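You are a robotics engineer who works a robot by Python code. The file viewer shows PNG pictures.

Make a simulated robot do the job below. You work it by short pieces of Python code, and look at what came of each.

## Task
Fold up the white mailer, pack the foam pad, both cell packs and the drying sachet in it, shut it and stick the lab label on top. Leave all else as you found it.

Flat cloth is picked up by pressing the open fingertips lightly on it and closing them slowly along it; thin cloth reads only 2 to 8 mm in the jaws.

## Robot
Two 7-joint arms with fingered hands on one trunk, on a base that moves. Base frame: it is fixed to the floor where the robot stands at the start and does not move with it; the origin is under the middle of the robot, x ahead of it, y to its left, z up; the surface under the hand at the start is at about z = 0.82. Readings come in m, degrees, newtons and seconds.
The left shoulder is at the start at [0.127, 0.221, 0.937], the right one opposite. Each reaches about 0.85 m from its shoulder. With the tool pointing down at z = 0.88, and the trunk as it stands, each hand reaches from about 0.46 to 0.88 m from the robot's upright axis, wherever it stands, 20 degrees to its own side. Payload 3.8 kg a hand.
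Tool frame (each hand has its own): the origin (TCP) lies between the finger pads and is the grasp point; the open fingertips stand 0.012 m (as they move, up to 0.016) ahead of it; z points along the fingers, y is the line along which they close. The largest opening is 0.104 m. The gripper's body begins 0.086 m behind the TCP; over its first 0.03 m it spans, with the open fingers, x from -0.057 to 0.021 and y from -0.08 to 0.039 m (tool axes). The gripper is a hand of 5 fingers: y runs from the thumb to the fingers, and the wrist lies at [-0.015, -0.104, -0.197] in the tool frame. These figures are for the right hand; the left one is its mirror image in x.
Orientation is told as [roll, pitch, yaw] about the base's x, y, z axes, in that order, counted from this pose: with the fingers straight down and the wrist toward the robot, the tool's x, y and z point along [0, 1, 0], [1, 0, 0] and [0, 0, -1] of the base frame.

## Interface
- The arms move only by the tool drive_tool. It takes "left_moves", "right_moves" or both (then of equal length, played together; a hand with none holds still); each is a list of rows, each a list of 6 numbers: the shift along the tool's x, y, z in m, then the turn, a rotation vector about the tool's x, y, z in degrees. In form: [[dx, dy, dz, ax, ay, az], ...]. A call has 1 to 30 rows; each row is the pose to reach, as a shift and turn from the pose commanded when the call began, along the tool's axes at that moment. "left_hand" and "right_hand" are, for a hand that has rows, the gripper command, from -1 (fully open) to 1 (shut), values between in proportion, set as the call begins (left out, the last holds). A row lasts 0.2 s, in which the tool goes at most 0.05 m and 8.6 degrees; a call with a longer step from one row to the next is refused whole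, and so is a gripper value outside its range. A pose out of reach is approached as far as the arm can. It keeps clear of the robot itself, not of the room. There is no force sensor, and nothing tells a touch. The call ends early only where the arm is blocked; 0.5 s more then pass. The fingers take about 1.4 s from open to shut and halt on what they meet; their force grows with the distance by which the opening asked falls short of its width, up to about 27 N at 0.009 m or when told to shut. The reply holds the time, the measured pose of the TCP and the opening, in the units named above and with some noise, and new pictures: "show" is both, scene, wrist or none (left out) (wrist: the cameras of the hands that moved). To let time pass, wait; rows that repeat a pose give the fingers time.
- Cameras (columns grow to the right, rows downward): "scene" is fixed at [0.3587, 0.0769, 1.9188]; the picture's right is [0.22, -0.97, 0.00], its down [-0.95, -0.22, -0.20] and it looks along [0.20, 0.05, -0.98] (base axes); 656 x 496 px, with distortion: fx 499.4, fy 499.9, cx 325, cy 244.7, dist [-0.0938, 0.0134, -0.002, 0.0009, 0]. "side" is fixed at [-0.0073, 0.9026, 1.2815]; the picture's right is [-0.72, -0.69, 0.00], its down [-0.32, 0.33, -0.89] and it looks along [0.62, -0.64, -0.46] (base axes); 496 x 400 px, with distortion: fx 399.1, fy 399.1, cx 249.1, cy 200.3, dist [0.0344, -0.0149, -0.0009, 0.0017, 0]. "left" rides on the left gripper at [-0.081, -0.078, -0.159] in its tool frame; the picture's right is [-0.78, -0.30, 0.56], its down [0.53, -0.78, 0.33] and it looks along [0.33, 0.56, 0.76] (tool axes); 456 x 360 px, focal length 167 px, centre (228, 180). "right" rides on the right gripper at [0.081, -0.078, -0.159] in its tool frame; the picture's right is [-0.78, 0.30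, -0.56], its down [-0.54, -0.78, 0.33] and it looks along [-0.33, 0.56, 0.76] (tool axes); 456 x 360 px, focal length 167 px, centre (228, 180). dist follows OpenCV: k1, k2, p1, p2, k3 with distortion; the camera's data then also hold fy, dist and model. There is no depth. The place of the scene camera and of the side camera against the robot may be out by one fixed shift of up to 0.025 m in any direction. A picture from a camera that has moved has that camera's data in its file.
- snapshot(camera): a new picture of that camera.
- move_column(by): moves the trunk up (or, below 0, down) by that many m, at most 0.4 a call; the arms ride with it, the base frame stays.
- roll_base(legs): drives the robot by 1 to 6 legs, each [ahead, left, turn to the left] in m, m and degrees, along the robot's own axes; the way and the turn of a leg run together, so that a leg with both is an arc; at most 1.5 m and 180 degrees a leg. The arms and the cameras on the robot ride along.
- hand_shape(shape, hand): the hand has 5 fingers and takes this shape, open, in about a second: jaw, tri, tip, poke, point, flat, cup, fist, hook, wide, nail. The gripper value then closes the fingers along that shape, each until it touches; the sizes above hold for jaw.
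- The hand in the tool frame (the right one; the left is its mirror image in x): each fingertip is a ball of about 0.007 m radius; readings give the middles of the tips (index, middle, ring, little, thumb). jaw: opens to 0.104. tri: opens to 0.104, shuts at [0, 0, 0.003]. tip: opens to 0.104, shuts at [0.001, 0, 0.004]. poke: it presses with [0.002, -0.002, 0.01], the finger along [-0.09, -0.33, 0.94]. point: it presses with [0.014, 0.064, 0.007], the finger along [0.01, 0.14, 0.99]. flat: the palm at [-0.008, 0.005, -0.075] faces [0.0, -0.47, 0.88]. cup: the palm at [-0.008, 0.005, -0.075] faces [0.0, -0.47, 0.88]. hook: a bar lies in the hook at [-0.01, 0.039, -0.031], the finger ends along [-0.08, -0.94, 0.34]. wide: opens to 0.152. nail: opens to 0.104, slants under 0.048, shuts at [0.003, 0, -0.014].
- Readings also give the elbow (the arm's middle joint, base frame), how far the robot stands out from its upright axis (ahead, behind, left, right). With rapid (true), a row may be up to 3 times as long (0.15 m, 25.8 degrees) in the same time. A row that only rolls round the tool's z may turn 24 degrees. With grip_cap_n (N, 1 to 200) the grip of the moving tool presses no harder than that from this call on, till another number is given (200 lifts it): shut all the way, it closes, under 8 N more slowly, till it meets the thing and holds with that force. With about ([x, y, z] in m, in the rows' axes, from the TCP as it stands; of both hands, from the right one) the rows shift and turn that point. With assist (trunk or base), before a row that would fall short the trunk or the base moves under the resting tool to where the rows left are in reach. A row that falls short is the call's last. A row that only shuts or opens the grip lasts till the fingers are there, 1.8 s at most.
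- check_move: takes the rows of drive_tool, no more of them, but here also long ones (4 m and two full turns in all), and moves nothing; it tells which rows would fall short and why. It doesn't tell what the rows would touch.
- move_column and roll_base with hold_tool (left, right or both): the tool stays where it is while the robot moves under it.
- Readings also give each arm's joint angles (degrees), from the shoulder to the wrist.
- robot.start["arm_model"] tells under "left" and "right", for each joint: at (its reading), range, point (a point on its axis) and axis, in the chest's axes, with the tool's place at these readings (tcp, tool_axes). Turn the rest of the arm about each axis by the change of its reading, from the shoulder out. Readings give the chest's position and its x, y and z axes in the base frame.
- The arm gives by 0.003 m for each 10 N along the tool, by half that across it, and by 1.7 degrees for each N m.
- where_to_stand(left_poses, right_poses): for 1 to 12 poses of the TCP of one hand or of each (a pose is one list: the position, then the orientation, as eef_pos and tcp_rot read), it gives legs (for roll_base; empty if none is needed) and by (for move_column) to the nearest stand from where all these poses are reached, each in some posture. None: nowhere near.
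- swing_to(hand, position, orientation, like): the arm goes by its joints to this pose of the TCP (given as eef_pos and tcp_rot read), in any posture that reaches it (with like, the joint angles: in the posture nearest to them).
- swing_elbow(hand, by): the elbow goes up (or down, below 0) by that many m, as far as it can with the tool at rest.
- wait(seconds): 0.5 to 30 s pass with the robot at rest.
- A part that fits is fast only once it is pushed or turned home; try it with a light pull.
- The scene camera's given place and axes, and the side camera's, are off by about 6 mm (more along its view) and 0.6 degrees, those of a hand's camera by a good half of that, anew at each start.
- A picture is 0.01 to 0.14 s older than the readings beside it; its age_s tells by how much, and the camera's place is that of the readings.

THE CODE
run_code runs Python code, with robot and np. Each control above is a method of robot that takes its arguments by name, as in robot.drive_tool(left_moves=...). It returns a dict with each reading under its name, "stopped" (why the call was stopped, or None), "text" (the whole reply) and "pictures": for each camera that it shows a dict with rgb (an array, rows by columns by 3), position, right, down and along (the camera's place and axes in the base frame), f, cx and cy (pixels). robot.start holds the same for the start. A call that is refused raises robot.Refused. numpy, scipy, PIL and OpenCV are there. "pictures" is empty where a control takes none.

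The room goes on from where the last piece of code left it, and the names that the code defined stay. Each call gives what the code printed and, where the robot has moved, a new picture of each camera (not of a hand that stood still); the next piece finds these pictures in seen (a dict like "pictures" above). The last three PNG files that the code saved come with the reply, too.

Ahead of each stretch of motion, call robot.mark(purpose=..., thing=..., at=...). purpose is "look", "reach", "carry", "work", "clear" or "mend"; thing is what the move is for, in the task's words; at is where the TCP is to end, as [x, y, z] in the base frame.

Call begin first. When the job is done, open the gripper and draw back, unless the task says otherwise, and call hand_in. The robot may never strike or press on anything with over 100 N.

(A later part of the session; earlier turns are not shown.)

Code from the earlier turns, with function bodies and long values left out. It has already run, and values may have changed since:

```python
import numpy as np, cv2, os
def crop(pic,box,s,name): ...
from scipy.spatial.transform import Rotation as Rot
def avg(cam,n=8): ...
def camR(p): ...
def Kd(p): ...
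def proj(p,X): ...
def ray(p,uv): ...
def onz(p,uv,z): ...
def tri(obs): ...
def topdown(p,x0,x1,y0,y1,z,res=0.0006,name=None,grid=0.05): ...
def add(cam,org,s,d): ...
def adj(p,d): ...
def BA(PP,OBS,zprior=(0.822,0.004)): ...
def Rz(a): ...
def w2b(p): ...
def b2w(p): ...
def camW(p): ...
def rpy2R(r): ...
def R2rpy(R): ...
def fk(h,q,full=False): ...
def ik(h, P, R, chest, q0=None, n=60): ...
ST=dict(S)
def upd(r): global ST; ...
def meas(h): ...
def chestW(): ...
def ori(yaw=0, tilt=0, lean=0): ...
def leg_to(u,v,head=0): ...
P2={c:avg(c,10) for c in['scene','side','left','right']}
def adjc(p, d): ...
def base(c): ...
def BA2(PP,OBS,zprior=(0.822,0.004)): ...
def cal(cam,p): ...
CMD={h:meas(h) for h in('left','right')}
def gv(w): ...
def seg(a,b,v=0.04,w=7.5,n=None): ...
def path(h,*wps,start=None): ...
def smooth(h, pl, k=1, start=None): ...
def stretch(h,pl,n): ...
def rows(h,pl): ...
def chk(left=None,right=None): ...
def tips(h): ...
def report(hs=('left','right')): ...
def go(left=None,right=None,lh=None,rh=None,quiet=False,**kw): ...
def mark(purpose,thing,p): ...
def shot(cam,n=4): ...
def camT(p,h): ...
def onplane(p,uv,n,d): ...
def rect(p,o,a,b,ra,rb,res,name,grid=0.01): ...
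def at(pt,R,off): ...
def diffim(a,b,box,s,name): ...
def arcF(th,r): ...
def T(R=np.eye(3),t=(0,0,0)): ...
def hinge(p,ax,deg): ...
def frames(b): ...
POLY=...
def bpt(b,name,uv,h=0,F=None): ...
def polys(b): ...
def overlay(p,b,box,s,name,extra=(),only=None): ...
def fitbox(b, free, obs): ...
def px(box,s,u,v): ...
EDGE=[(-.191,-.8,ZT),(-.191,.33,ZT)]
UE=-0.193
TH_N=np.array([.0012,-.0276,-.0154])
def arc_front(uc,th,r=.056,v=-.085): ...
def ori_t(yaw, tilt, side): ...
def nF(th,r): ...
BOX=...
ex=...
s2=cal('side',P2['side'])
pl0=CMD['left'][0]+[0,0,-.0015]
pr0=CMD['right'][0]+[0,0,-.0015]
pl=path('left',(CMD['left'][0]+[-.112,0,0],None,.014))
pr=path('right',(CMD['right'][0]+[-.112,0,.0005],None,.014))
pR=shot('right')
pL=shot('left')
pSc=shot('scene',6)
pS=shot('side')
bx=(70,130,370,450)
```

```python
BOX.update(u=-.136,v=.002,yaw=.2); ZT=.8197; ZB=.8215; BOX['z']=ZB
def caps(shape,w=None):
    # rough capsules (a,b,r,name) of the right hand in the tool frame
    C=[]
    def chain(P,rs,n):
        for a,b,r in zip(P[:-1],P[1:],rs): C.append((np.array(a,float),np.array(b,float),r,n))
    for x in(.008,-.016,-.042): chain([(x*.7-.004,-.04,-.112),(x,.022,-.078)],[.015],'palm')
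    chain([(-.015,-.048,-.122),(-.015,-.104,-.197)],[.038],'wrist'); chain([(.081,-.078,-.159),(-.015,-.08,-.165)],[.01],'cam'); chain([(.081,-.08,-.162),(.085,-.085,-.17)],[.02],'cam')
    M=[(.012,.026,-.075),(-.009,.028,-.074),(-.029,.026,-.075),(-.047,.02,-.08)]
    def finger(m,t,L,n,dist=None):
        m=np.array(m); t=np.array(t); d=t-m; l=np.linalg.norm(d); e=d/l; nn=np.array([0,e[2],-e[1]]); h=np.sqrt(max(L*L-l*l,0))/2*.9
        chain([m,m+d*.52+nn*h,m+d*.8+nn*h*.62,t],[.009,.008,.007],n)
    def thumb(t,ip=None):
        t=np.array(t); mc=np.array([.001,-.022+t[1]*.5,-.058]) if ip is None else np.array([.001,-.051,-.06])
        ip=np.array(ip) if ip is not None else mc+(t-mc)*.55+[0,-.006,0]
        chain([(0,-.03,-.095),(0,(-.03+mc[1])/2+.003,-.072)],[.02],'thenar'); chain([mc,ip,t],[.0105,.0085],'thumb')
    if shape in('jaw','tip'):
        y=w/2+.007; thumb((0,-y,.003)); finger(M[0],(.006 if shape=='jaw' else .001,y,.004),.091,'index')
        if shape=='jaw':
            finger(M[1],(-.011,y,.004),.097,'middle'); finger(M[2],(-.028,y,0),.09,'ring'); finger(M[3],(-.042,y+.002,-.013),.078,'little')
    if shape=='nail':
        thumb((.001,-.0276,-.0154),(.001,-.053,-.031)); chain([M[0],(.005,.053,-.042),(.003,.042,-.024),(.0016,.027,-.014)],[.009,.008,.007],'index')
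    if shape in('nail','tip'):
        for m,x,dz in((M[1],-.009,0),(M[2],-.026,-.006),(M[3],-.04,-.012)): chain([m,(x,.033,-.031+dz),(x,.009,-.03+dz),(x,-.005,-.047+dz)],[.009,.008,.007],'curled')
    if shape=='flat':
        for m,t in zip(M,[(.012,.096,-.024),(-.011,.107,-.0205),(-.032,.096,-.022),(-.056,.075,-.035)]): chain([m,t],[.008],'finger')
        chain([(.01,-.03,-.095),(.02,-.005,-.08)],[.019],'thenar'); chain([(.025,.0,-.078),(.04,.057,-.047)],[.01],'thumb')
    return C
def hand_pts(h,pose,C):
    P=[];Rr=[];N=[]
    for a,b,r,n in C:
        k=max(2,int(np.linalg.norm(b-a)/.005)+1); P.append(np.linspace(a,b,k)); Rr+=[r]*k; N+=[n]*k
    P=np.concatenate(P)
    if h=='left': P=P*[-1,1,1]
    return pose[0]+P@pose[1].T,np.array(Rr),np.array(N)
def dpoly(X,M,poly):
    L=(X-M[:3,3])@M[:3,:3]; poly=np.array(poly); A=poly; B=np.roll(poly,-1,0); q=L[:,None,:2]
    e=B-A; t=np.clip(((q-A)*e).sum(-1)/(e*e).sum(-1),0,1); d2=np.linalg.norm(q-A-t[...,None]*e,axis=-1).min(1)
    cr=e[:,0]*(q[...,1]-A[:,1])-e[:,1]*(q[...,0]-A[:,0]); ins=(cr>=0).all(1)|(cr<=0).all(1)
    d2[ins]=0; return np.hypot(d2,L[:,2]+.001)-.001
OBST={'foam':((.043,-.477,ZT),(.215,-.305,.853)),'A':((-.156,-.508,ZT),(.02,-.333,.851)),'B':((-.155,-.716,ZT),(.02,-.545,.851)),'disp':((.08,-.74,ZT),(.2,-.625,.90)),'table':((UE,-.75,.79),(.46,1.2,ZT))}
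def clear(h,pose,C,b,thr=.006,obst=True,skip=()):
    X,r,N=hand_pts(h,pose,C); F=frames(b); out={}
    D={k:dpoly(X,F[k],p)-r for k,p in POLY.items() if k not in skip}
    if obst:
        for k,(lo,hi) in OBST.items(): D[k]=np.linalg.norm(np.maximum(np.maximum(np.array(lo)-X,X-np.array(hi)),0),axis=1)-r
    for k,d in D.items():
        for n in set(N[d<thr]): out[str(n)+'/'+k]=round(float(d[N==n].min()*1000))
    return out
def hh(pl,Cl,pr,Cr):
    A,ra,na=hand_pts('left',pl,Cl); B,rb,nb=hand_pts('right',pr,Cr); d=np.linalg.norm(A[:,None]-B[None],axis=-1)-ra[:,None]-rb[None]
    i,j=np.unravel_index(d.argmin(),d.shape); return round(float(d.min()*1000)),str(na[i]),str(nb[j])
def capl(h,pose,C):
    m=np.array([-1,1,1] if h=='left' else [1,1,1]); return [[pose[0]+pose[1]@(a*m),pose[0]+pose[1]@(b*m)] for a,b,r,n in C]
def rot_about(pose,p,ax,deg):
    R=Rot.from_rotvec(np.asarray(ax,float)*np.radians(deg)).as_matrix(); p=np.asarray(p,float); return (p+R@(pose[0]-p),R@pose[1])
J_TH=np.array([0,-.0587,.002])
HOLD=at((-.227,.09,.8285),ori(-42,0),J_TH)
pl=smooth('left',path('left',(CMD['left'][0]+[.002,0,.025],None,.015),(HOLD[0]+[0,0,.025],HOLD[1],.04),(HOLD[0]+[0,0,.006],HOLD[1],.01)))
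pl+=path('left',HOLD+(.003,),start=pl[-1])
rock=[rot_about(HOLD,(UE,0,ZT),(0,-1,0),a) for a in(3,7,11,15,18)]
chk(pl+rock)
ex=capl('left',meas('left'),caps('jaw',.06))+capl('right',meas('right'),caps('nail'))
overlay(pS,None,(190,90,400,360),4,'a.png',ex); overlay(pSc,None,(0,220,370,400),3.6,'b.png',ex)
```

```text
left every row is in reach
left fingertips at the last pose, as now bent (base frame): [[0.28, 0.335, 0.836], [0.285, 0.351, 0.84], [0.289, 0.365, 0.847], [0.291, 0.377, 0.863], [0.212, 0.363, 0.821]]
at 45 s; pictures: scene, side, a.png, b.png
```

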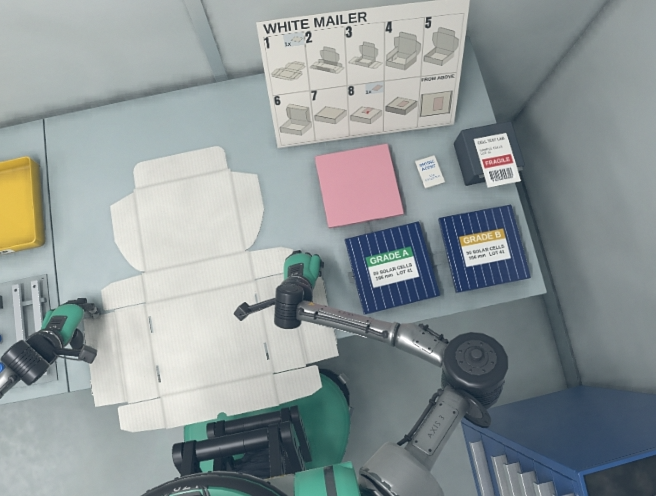

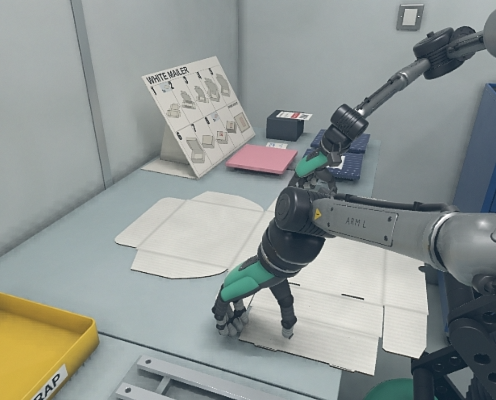

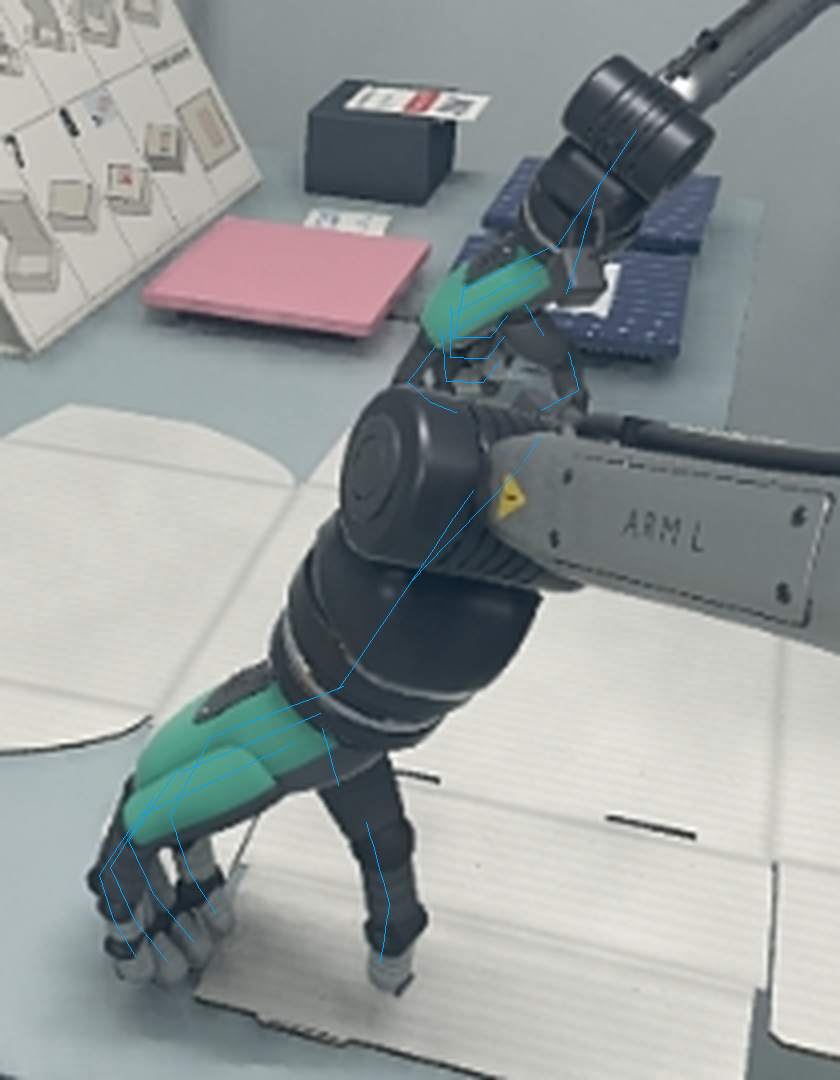

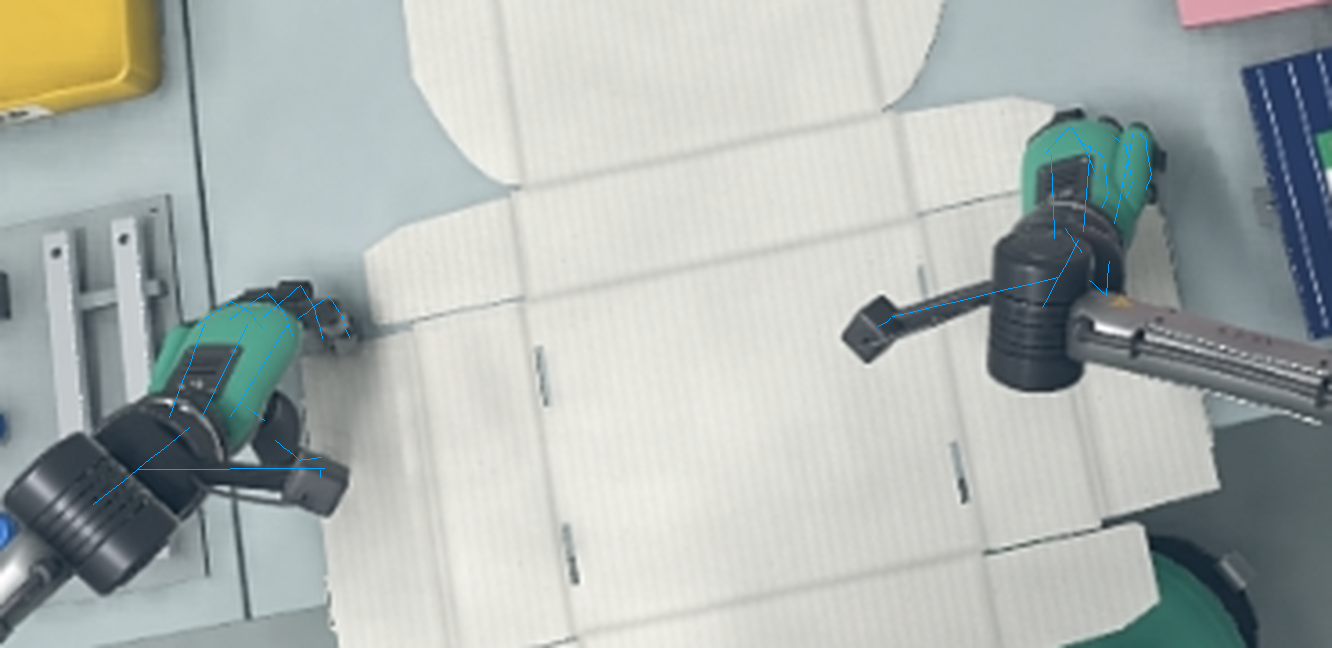

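```python
CN=caps('nail'); CJ=caps('jaw',.104)
def lidpose(th,ub,vb,yaw,tilt,f,b=None,hh_=-.0105):
    b=dict(b or BOX,B=th); p=bpt(b,'lid',(ub,vb),hh_)
    R=Rot.from_rotvec([0,-np.radians(th*f),0]).as_matrix()@ori(yaw,tilt)
    return at(p,R,TH_N),b
for yaw,tilt,f in[(80,35,.5),(80,35,.7),(70,35,.7),(70,35,.9),(60,35,1),(90,35,.7),(80,45,.6)]:
    print(yaw,tilt,f); q=ST['right_joint angles']
    for th in(5,30,60,90,110):
        pose,b=lidpose(th,.225,-.137,yaw,tilt,f); q,e,m,el=ik('right',*pose,chestW(),q)
        print('  ',th,q.round(0),round(e,3),clear('right',pose,CN,b),hh(HOLD,CJ,pose,CN))
```

```text
80 35 0.5
   5 [ 57.  23. -70.  32. -31.  65.  67.] 0.0 {'thumb/dR': 0, 'thumb/table': -10} (224, 'middle', 'index')
   30 [ 50.  37. -61.  63. -37.  53.  66.] 0.0 {'thumb/dR': 0} (211, 'middle', 'index')
   60 [ 39.  50. -54.  88. -37.  42.  57.] 0.0 {'index/lid': 5, 'curled/lid': 3, 'thumb/dR': -1, 'curled/dR': -3} (184, 'middle', 'index')
   90 [ 22.  60. -44. 107. -29.  34.  36.] 0.0 {'index/lid': -2, 'curled/lid': -8, 'thumb/dR': -2, 'palm/dR': 0, 'curled/dR': -10, 'thenar/dR': 3} (150, 'middle', 'index')
   110 [ 10.  64. -39. 114. -17.  32.  11.] 0.0 {'index/lid': -6, 'curled/lid': -8, 'thumb/dR': -3, 'palm/dR': -15, 'curled/dR': -9, 'thenar/dR': -2} (123, 'palm', 'index')
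80 35 0.7
   5 [ 57.  23. -70.  34. -30.  65.  66.] 0.0 {'thumb/dR': 0, 'thumb/table': -10} (223, 'middle', 'index')
   30 [ 47.  38. -59.  65. -36.  51.  60.] 0.0 {'thumb/dR': 0} (204, 'middle', 'index')
   60 [ 33.  50. -49.  90. -34.  41.  41.] 0.0 {'thumb/dR': -1} (172, 'middle', 'index')
   90 [ 14.  56. -38. 106. -23.  37.   9.] 0.0 {'index/lid': 6, 'curled/lid': 5, 'thumb/dR': -1, 'curled/dR': 0} (136, 'middle', 'index')
   110 [  4.  59. -37. 110. -11.  39. -21.] 0.0 {'index/lid': 4, 'curled/lid': 1, 'thumb/dR': -2, 'curled/dR': -6} (108, 'palm', 'index')
70 35 0.7
   5 [ 53.  32. -71.  50. -25.  48.  68.] 0.0 {'thumb/dR': 0, 'thumb/table': -10} (231, 'middle', 'palm')
   30 [ 42.  41. -57.  72. -31.  40.  58.] 0.0 {'thumb/dR': 0} (212, 'middle', 'index')
   60 [ 25.  48. -43.  93. -26.  35.  34.] 0.0 {'thumb/dR': -1} (180, 'middle', 'index')
   90 [  7.  52. -33. 105. -14.  38.   0.] 0.0 {'index/lid': 2, 'curled/lid': 5, 'thumb/dR': -2, 'curled/dR': 0} (144, 'middle', 'index')
   110 [  1.  55. -36. 106.  -3.  46. -27.] 0.0 {'index/lid': -1, 'curled/lid': 2, 'thumb/dR': -3, 'curled/dR': -6, 'cam/iR': -1, 'cam/table': 1} (114, 'palm', 'index')
70 35 0.9
   5 [ 52.  32. -71.  51. -25.  48.  67.] 0.0 {'thumb/dR': 0, 'thumb/table': -10} (230, 'middle', 'palm')
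   30 [ 39.  41. -54.  73. -29.  40.  49.] 0.0 {'thumb/dR': 0} (206, 'middle', 'index')
   60 [ 21.  45. -39.  91. -22.  39.  17.] 0.0 {'thumb/dR': 0} (168, 'middle', 'index')
   90 [  7.  47. -34.  98. -11.  49. -22.] 0.0 {'thumb/dR': 0, 'cam/iR': -5, 'cam/table': -4} (128, 'middle', 'index')
   110 [  4.  48. -38.  96.  -6.  60. -47.] 0.0 {'thumb/dR': 0, 'cam/iR': -11, 'cam/table': -20} (100, 'index', 'index')
60 35 1
   5 [ 49.  37. -71.  62. -19.  33.  65.] 0.0 {'thumb/dR': 0, 'thumb/table': -10} (206, 'index', 'cam')
   30 [ 31.  40. -49.  78. -19.  32.  38.] 0.0 {'thumb/dR': 0} (193, 'index', 'cam')
   60 [ 14.  40. -35.  88. -12.  43.   1.] 0.0 {'thumb/dR': 0} (168, 'middle', 'palm')
   90 [  9.  40. -36.  88.  -5.  63. -34.] 0.0 {'thumb/dR': 0, 'cam/oR': -7, 'cam/sR': -11, 'cam/iR': -13, 'cam/table': -20} (128, 'middle', 'index')
   110 [ 10.  40. -41.  82.  -5.  78. -55.] 0.0 {'thumb/dR': 0, 'wrist/iR': -11, 'cam/iR': -10, 'wrist/table': -18, 'cam/table': -16} (100, 'index', 'index')
90 35 0.7
   5 [ 64.   8. -76.   4. -29.  85.  58.] 0.012 {'thumb/dR': -1, 'thumb/table': -10} (215, 'middle', 'index')
   30 [ 92. -23. -75.   2. -32. 115. -34.] 0.759 {'thumb/dR': -1} (196, 'middle', 'index')
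   60 [ 98. -23. -73.   2. -29. 115. -93.] 0.937 {'thumb/dR': -1} (165, 'middle', 'index')
   90 [ -54.  -23. -147.    2. -118.   49. -172.] 1.345 {'curled/lid': 4, 'thumb/dR': -1, 'curled/dR': 1} (129, 'middle', 'index')
   110 [ 117.  -20.  -52.    2.  -28.  115. -172.] 0.964 {'curled/lid': -1, 'thumb/dR': -2, 'curled/dR': -5, 'thenar/dR': 4} (104, 'index', 'index')
80 45 0.6
   5 [ 56.  16. -65.  17. -26.  78.  58.] 0.006 {'thumb/dR': 0, 'wrist/foam': 2, 'thumb/table': -10} (228, 'middle', 'index')
   30 [ 47.  33. -57.  54. -28.  63.  54.] 0.0 {'thumb/dR': 0} (212, 'middle', 'index')
   60 [ 35.  46. -49.  80. -27.  54.  40.] 0.0 {'thumb/dR': 0, 'curled/dR': 5} (184, 'middle', 'index')
   90 [ 21.  55. -42.  98. -21.  49.  17.] 0.0 {'thumb/dR': 0, 'curled/dR': -7, 'thenar/dR': 6} (149, 'middle', 'index')
   110 [ 12.  60. -42. 105. -14.  49.  -5.] 0.0 {'index/lid': 5, 'curled/lid': -2, 'thumb/dR': 0, 'palm/dR': 3, 'curled/dR': -9, 'thenar/dR': 3} (124, 'palm', 'index')
at 45 s; pictures: none, as the robot has not moved
```

```python
RH=ori(78,38)
WAIT=at((.07,-.25,.885),RH,TH_N)
pr=smooth('right',path('right',(CMD['right'][0]+[.003,0,.03],None,.015),((-.01,-.225,.885),ori(25,10,-5),.03,8),WAIT+(.03,8)))
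up=[lidpose(t,.225,-.137,78,38,.75)[0] for t in np.arange(15,111,8)]
full=pr+path('right',up[0],start=WAIT)+up[1:]
print(len(pr),len(full)); chk(None,full)
def track(h,pl,q=None):
    q=q if q is not None else ST[h+'_joint angles']; out=[]
    for p,R in pl:
        q,e,m,el=ik(h,p,R,chestW(),q,n=20); out.append((q,e))
    return out
for (q,e),ps in zip(track('right',full),full): print(q.round(0),round(e,3),clear('right',ps,CN,BOX,skip=POLY))
```

```text
16 31
right every row is in reach
right fingertips at the last pose, as now bent (base frame): [[0.402, 0.266, 0.96], [0.416, 0.221, 0.962], [0.419, 0.211, 0.977], [0.42, 0.204, 0.987], [0.448, 0.24, 0.943]]
[ 55.  57. -81. 115.  31. -79.  63.] 0.0 {}
[ 50.  57. -75. 116.  31. -81.  60.] 0.0 {}
[ 47.  57. -70. 117.  30. -81.  57.] 0.0 {}
[ 44.  59. -66. 119.  29. -76.  54.] 0.0 {}
[ 40.  62. -62. 121.  28. -68.  49.] 0.0 {}
[ 36.  64. -58. 121.  28. -59.  45.] 0.0 {}
[ 33.  67. -54. 121.  30. -50.  40.] 0.0 {}
[ 31.  68. -52. 119.  34. -40.  33.] 0.0 {}
[ 31.  69. -52. 115.  45. -30.  20.] 0.0 {}
[ 34.  69. -55. 109.  66. -23.  -2.] 0.0 {}
[ 32.  66. -50. 103.  94. -24. -35.] 0.0 {}
[ 22.  56. -32.  95. 104. -37. -55.] 0.0 {}
[ 20.  44. -19.  86. 103. -53. -67.] 0.0 {}
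[ 24.  35. -12.  76. 101. -66. -76.] 0.0 {}
[ 31.  29. -10.  63. 101. -77. -85.] 0.0 {}
[ 41.  25.  -9.  46. 100. -87. -95.] 0.0 {}
[ 39.  21.  -8.  48.  98. -85. -98.] 0.0 {}
[  38.   19.   -8.   49.   97.  -81. -100.] 0.0 {}
[  37.   16.   -9.   50.   96.  -78. -104.] 0.0 {}
[  37.   13.  -10.   49.   95.  -75. -107.] 0.0 {}
[  32.   14.   -9.   58.   97.  -74. -109.] 0.0 {}
[  28.   15.   -9.   66.   98.  -72. -111.] 0.0 {}
[  24.   16.   -8.   73.   99.  -71. -114.] 0.0 {}
[  20.   17.   -6.   79.  101.  -70. -118.] 0.0 {}
[  16.   17.   -5.   85.  101.  -69. -122.] 0.0 {}
[  12.   17.   -3.   90.  102.  -69. -127.] 0.0 {}
[   7.   16.   -1.   95.  103.  -69. -133.] 0.0 {}
[   3.   15.    1.   98.  104.  -70. -139.] 0.0 {}
[  -1.   13.    3.  101.  105.  -71. -146.] 0.0 {}
[  -4.   11.    4.  104.  106.  -73. -154.] 0.0 {}
[  -8.    9.    6.  105.  107.  -76. -162.] 0.0 {}
at 45 s; pictures: scene, side
```

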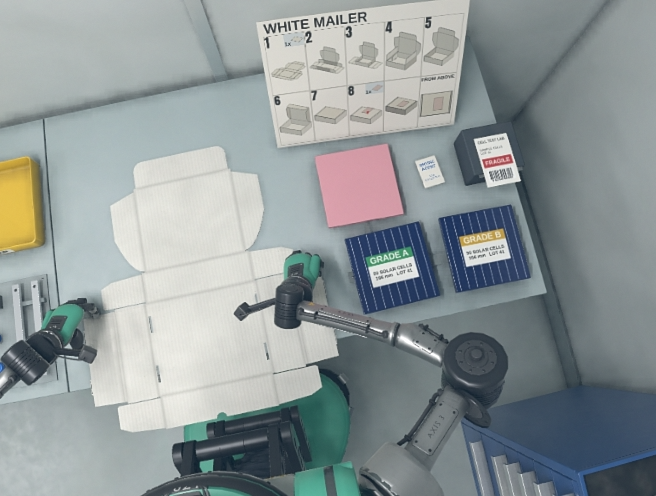

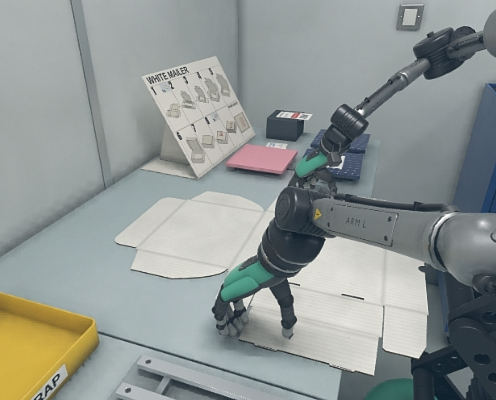

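```python
n=16
mark('reach','white mailer: floor panel and lid flap',WAIT[0])
go(stretch('left',pl,n),pr,lh=-1); print(tips('left').round(4))
mark('work','white mailer: rock it on the bench edge to lift the lid',rock[-1][0])
go(rock,None); print(tips('left').round(4))
pR=shot('right'); pL=shot('left'); pSc=shot('scene',6); pS=shot('side')
def rocked(b,a):
    p=np.array([b['u'],b['v'],b['z']]); p,_=rot_about((p,np.eye(3)),(UE,0,ZT),(0,-1,0),a); return dict(b,u=p[0],z=p[2],pitch=a)
B1=rocked(BOX,18)
overlay(pS,B1,(80,110,450,400),3.3,'a.png'); overlay(pR,B1,(0,0,456,360),2.8,'b.png')
```

```text
t 49.9
left at [-0.1835  0.0512  0.8325] off mm [-0.1  0.5  2. ] deg [-0.4 -0.4 -0.1] w 0.102 q [58.7, 57.9, -101.3, 135.0, 15.2, -51.4, 57.2] elb [-0.31  0.44  1.13]
   tips tool [-0.0064, 0.0585, 0.0034] [0.0004, -0.0586, 0.0024] W [[-0.1444, 0.0072, 0.8297], [-0.2267, 0.0908, 0.8295]]
right at [ 0.0776 -0.2195  0.8905] off mm [-0.1  0.2  0.6] deg [-0.1  0.  -0. ] w 0.0405 q [43.4, 31.3, -25.5, 46.2, 116.1, -81.8, -97.3] elb [-0.27 -0.37  1.05]
   tips tool [0.0011, 0.027, -0.0144] [0.0014, -0.0274, -0.0144] W [[0.0791, -0.2071, 0.9184], [0.0699, -0.249, 0.885]]
[[-0.1444  0.0072  0.8297]
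 [-0.1321  0.02    0.8285]
 [-0.1216  0.0314  0.833 ]
 [-0.1123  0.0452  0.8517]
 [-0.2267  0.0908  0.8295]]
t 51.4
left at [-0.1861  0.0516  0.8352] off mm [1.1 0.9 2.3] deg [ 0.1  0.5 -0.2] w 0.0976 q [48.3, 58.0, -104.0, 137.5, -18.4, -57.7, 65.7] elb [-0.33  0.44  1.1 ]
   tips tool [-0.0064, 0.0585, 0.0034] [-0.0005, -0.0595, 0.0005] W [[-0.1479, 0.0076, 0.8436], [-0.2283, 0.0913, 0.8214]]
[[-0.1479  0.0076  0.8436]
 [-0.1358  0.0203  0.8462]
 [-0.1271  0.0317  0.8537]
 [-0.1236  0.0453  0.8744]
 [-0.2283  0.0913  0.8214]]
at 52 s; pictures: scene, right, left, side, a.png, b.png
```

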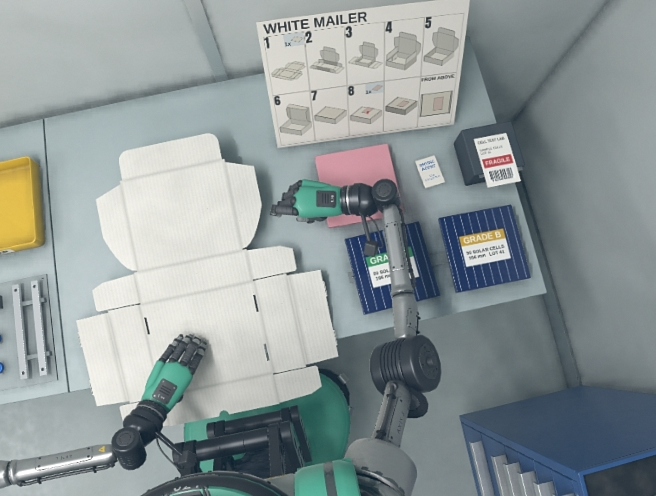

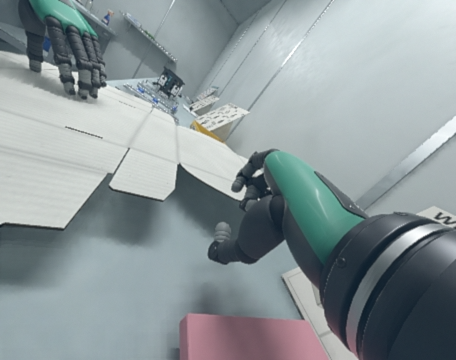

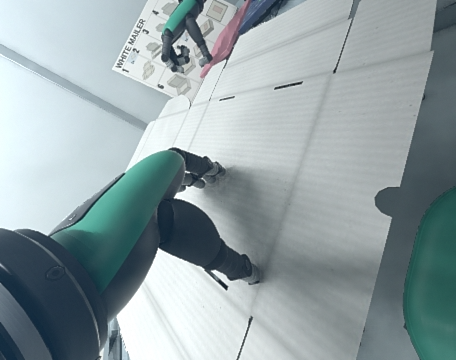

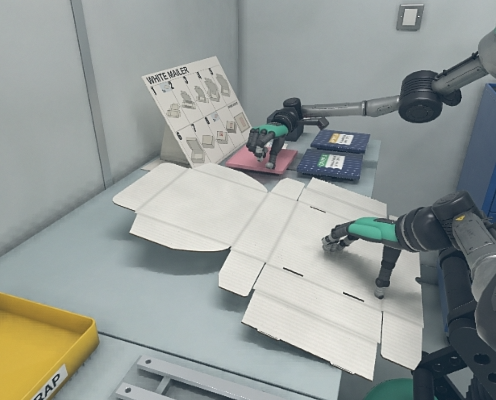

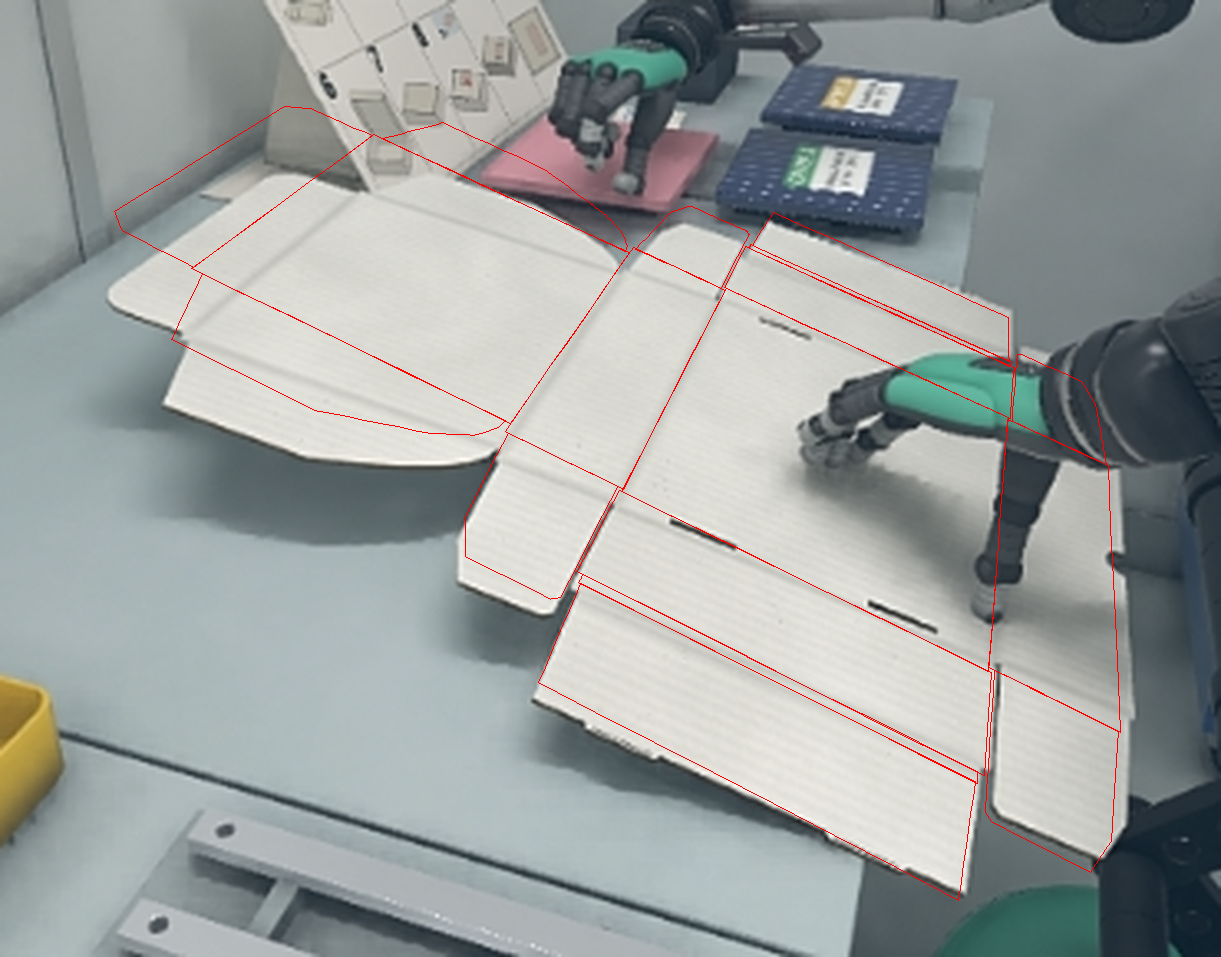

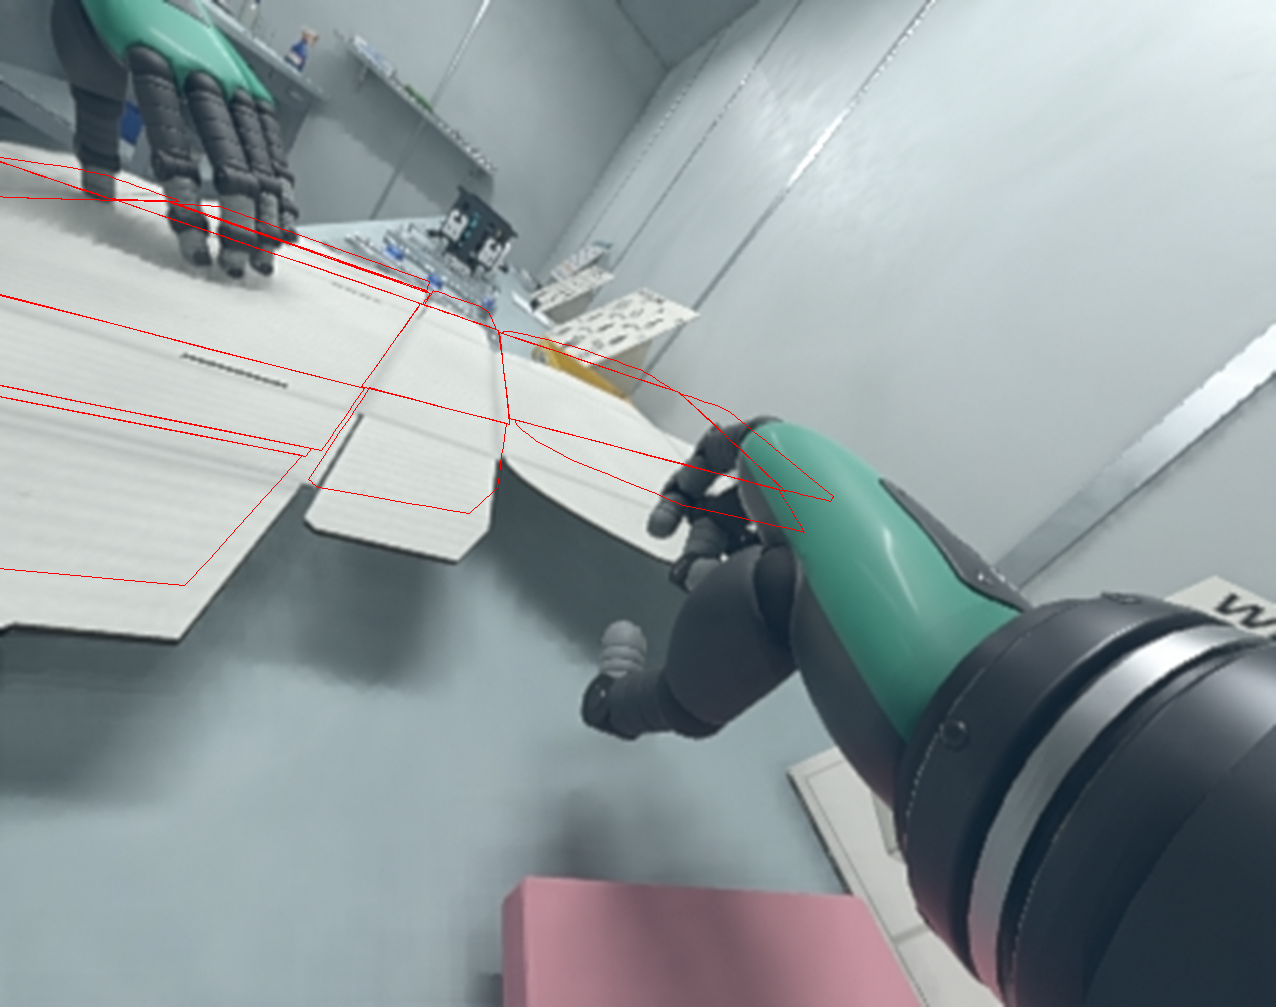

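```python
bs=(80,110); br=(0,0)
obs=[(pS,'dL',(.3426,.1748),px(bs,3.3,164,404)),(pS,'dL',(.2585,.1748),px(bs,3.3,305,457)),(pS,'eBL',(.1527,.2197),px(bs,3.3,457,579)),(pS,'iL',(.096,.2685),px(bs,3.3,532,700)),(pS,'iL',(-.096,.2685),px(bs,3.3,968,891)),(pS,'base',(.1035,.124),px(bs,3.3,612,506)),(pS,'lid',(.173,.114),px(bs,3.3,497,458)),
(pR,'iR',(.096,-.2685),px(br,2.8,180,637)),(pR,'eBR',(.1527,-.2197),px(br,2.8,458,560)),(pR,'lid',(.173,-.114),px(br,2.8,502,460)),(pR,'base',(.1035,-.124),px(br,2.8,362,416))]
B1=fitbox(B1,['u','v','z','yaw','pitch','B','lid','oL','oR'],obs)
print(bpt(B1,'dR',(.225,-.137)),bpt(B1,'dR',(.225,-.161)))
```

```text
{'u': -0.1382, 'v': 0.0005, 'z': 0.8362, 'yaw': 0.2352, 'pitch': 12.4397, 'B': -2.499, 'lid': 1.1974, 'oL': -0.291, 'oR': -0.4832} res [ 0.3 -0.1  0.2  0.3  0.1  1.6  0.   0.  -1.1 -0.7  0.1 -0.1  0.5 -1.6
  0.7  0.1 -1.1  0.6 -0.3 -1.1 -0.2 -0.4]
[ 0.08287799 -0.13560803  0.8804725 ] [ 0.08297649 -0.15960783  0.8804725 ]
at 52 s; pictures: none, as the robot has not moved
```

```python
UB,VB=.243,-.145
pin=bpt(B1,'dR',(UB,VB)); print(pin)
IN=at(pin+[0,0,-.0135],RH,TH_N)
pr=smooth('right',path('right',at((pin[0]-.015,-.225,pin[2]-.0145),RH,TH_N)+(.015,),IN+(.016,)))
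for ps in pr: print(clear('right',ps,CN,B1))
J6=np.array([0.0108,0.0372,0.0042])
HOLD2=at((-.136+.05,-.005,.8255),ori(-28,0),J6)
C6=caps('jaw',.06)
for th in(100,110,120):
    ps,b=lidpose(th,UB,VB,78,38,.75); print(th,clear('left',HOLD2,C6,b,skip=('base',),obst=False),hh(HOLD2,C6,ps,CN),clear('right',ps,CN,b))
pl=smooth('left',path('left',(rot_about(HOLD,(UE,0,ZT),(0,-1,0),13)[0]+[0,0,.012],rot_about(HOLD,(UE,0,ZT),(0,-1,0),13)[1],.005),(HOLD2[0]+[0,0,.046],ori(-28,4),.02)))
pl+=path('left',(HOLD2[0]+[0,0,.008],HOLD2[1],.009),HOLD2+(.004,),start=pl[-1])
up=[lidpose(t,UB,VB,78,38,.75)[0] for t in np.arange(28,119,8)]
chk(pl,pr+path('right',up[0],start=IN)+up[1:])
```

```text
[ 0.10057164 -0.14353548  0.88394961]
{}
{}
{}
{}
{}
{}
{'thumb/dR': 4}
{'thumb/dR': 2}
{'thumb/dR': 3}
100 {} (88, 'palm', 'index') {'thumb/dR': 0, 'curled/dR': 3}
110 {'ring/B': 2, 'little/B': -2, 'palm/lid': 3, 'ring/lid': 5, 'little/lid': 0} (81, 'palm', 'index') {'thumb/dR': 0, 'curled/dR': 0}
120 {'ring/B': -8, 'middle/B': -2, 'little/B': -9, 'palm/lid': -15, 'middle/lid': -1, 'wrist/lid': 5, 'little/lid': -10, 'ring/lid': -7} (71, 'cam', 'index') {'thumb/dR': 0, 'curled/dR': -2, 'cam/iR': -3, 'cam/table': -2}
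left every row is in reach
left fingertips at the last pose, as now bent (base frame): [[0.381, 0.325, 0.826], [0.383, 0.342, 0.825], [0.385, 0.358, 0.828], [0.383, 0.374, 0.848], [0.266, 0.337, 0.829]]
right every row is in reach
right fingertips at the last pose, as now bent (base frame): [[0.372, 0.243, 0.964], [0.385, 0.198, 0.965], [0.386, 0.187, 0.979], [0.385, 0.179, 0.989], [0.419, 0.217, 0.952]]
at 55 s; pictures: scene, left, side
```

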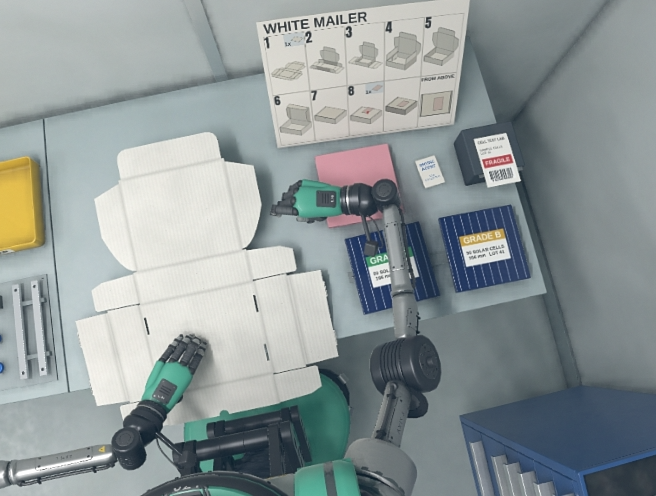

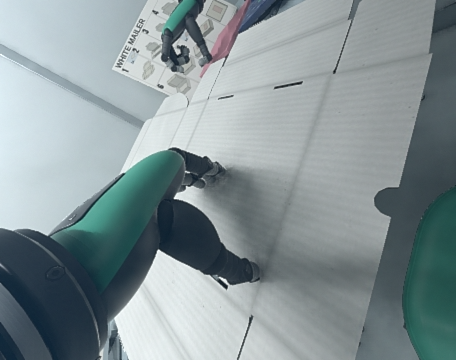

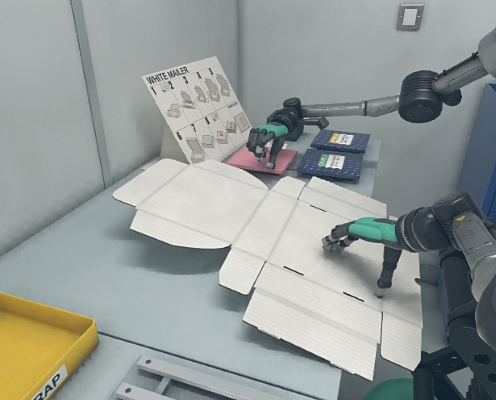

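```python
pR2=shot('right',2); pS2=shot('side',2)
overlay(pS2,B1,(80,110,450,400),3.3,'a.png'); overlay(pR2,B1,(0,0,456,360),2.8,'b.png')
```

```text
at 57 s; pictures: a.png, b.png
```

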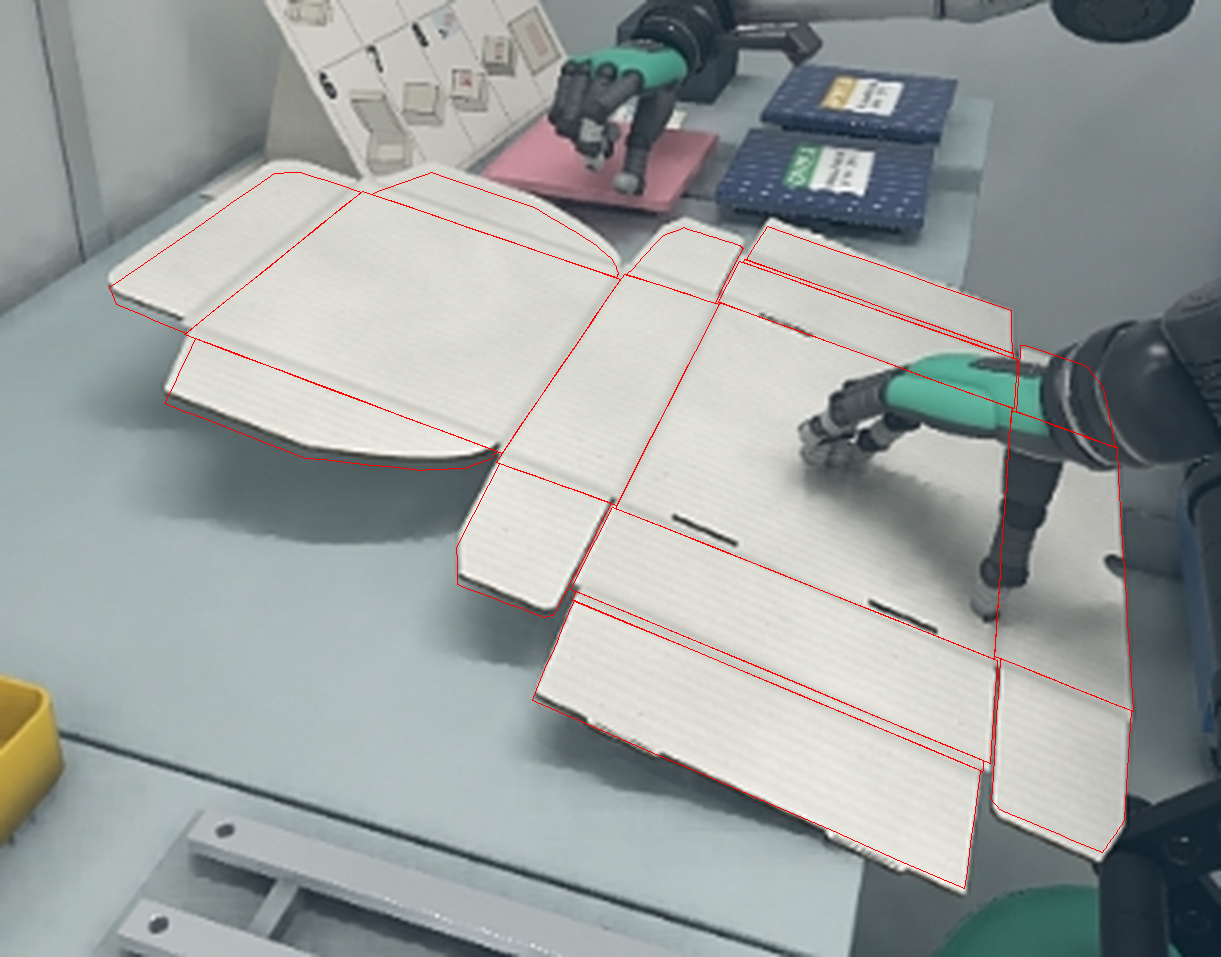

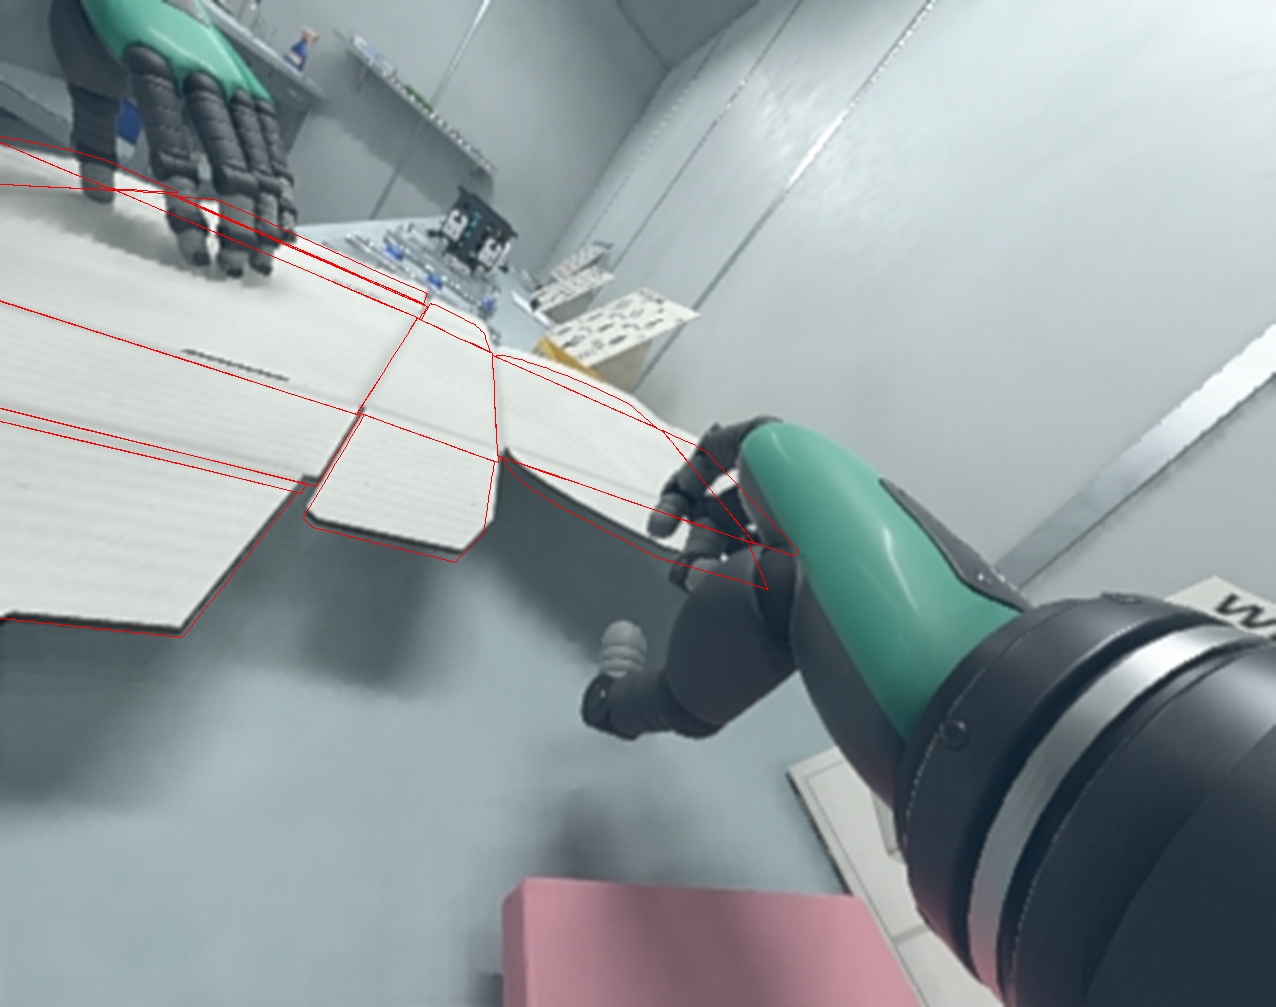

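```python
IN=at(pin+[0,0,-.008],RH,TH_N)
pr=smooth('right',path('right',at((pin[0]-.012,-.222,pin[2]-.008),RH,TH_N)+(.018,),IN+(.016,)))
mark('reach','white mailer: lid flap',IN[0])
go(None,pr)
pR2=shot('right',2); pS2=shot('side',2)
crop(pR2,(100,100,330,300),5,'b.png'); crop(pS2,(180,110,330,220),7,'a.png')
```

```text
t 58.7
right at [ 0.1072 -0.1128  0.88  ] off mm [-1.   0.5 -0.8] deg [-0.2  0.  -0. ] w 0.0405 q [47.6, 20.5, -30.7, 42.6, 112.6, -72.6, -95.9] elb [-0.24 -0.32  1.05]
   tips tool [0.0011, 0.027, -0.0144] [0.0014, -0.0274, -0.0144] W [[0.1087, -0.1003, 0.9079], [0.0995, -0.1423, 0.8746]]
at 59 s; pictures: scene, right, side, b.png, a.png
```

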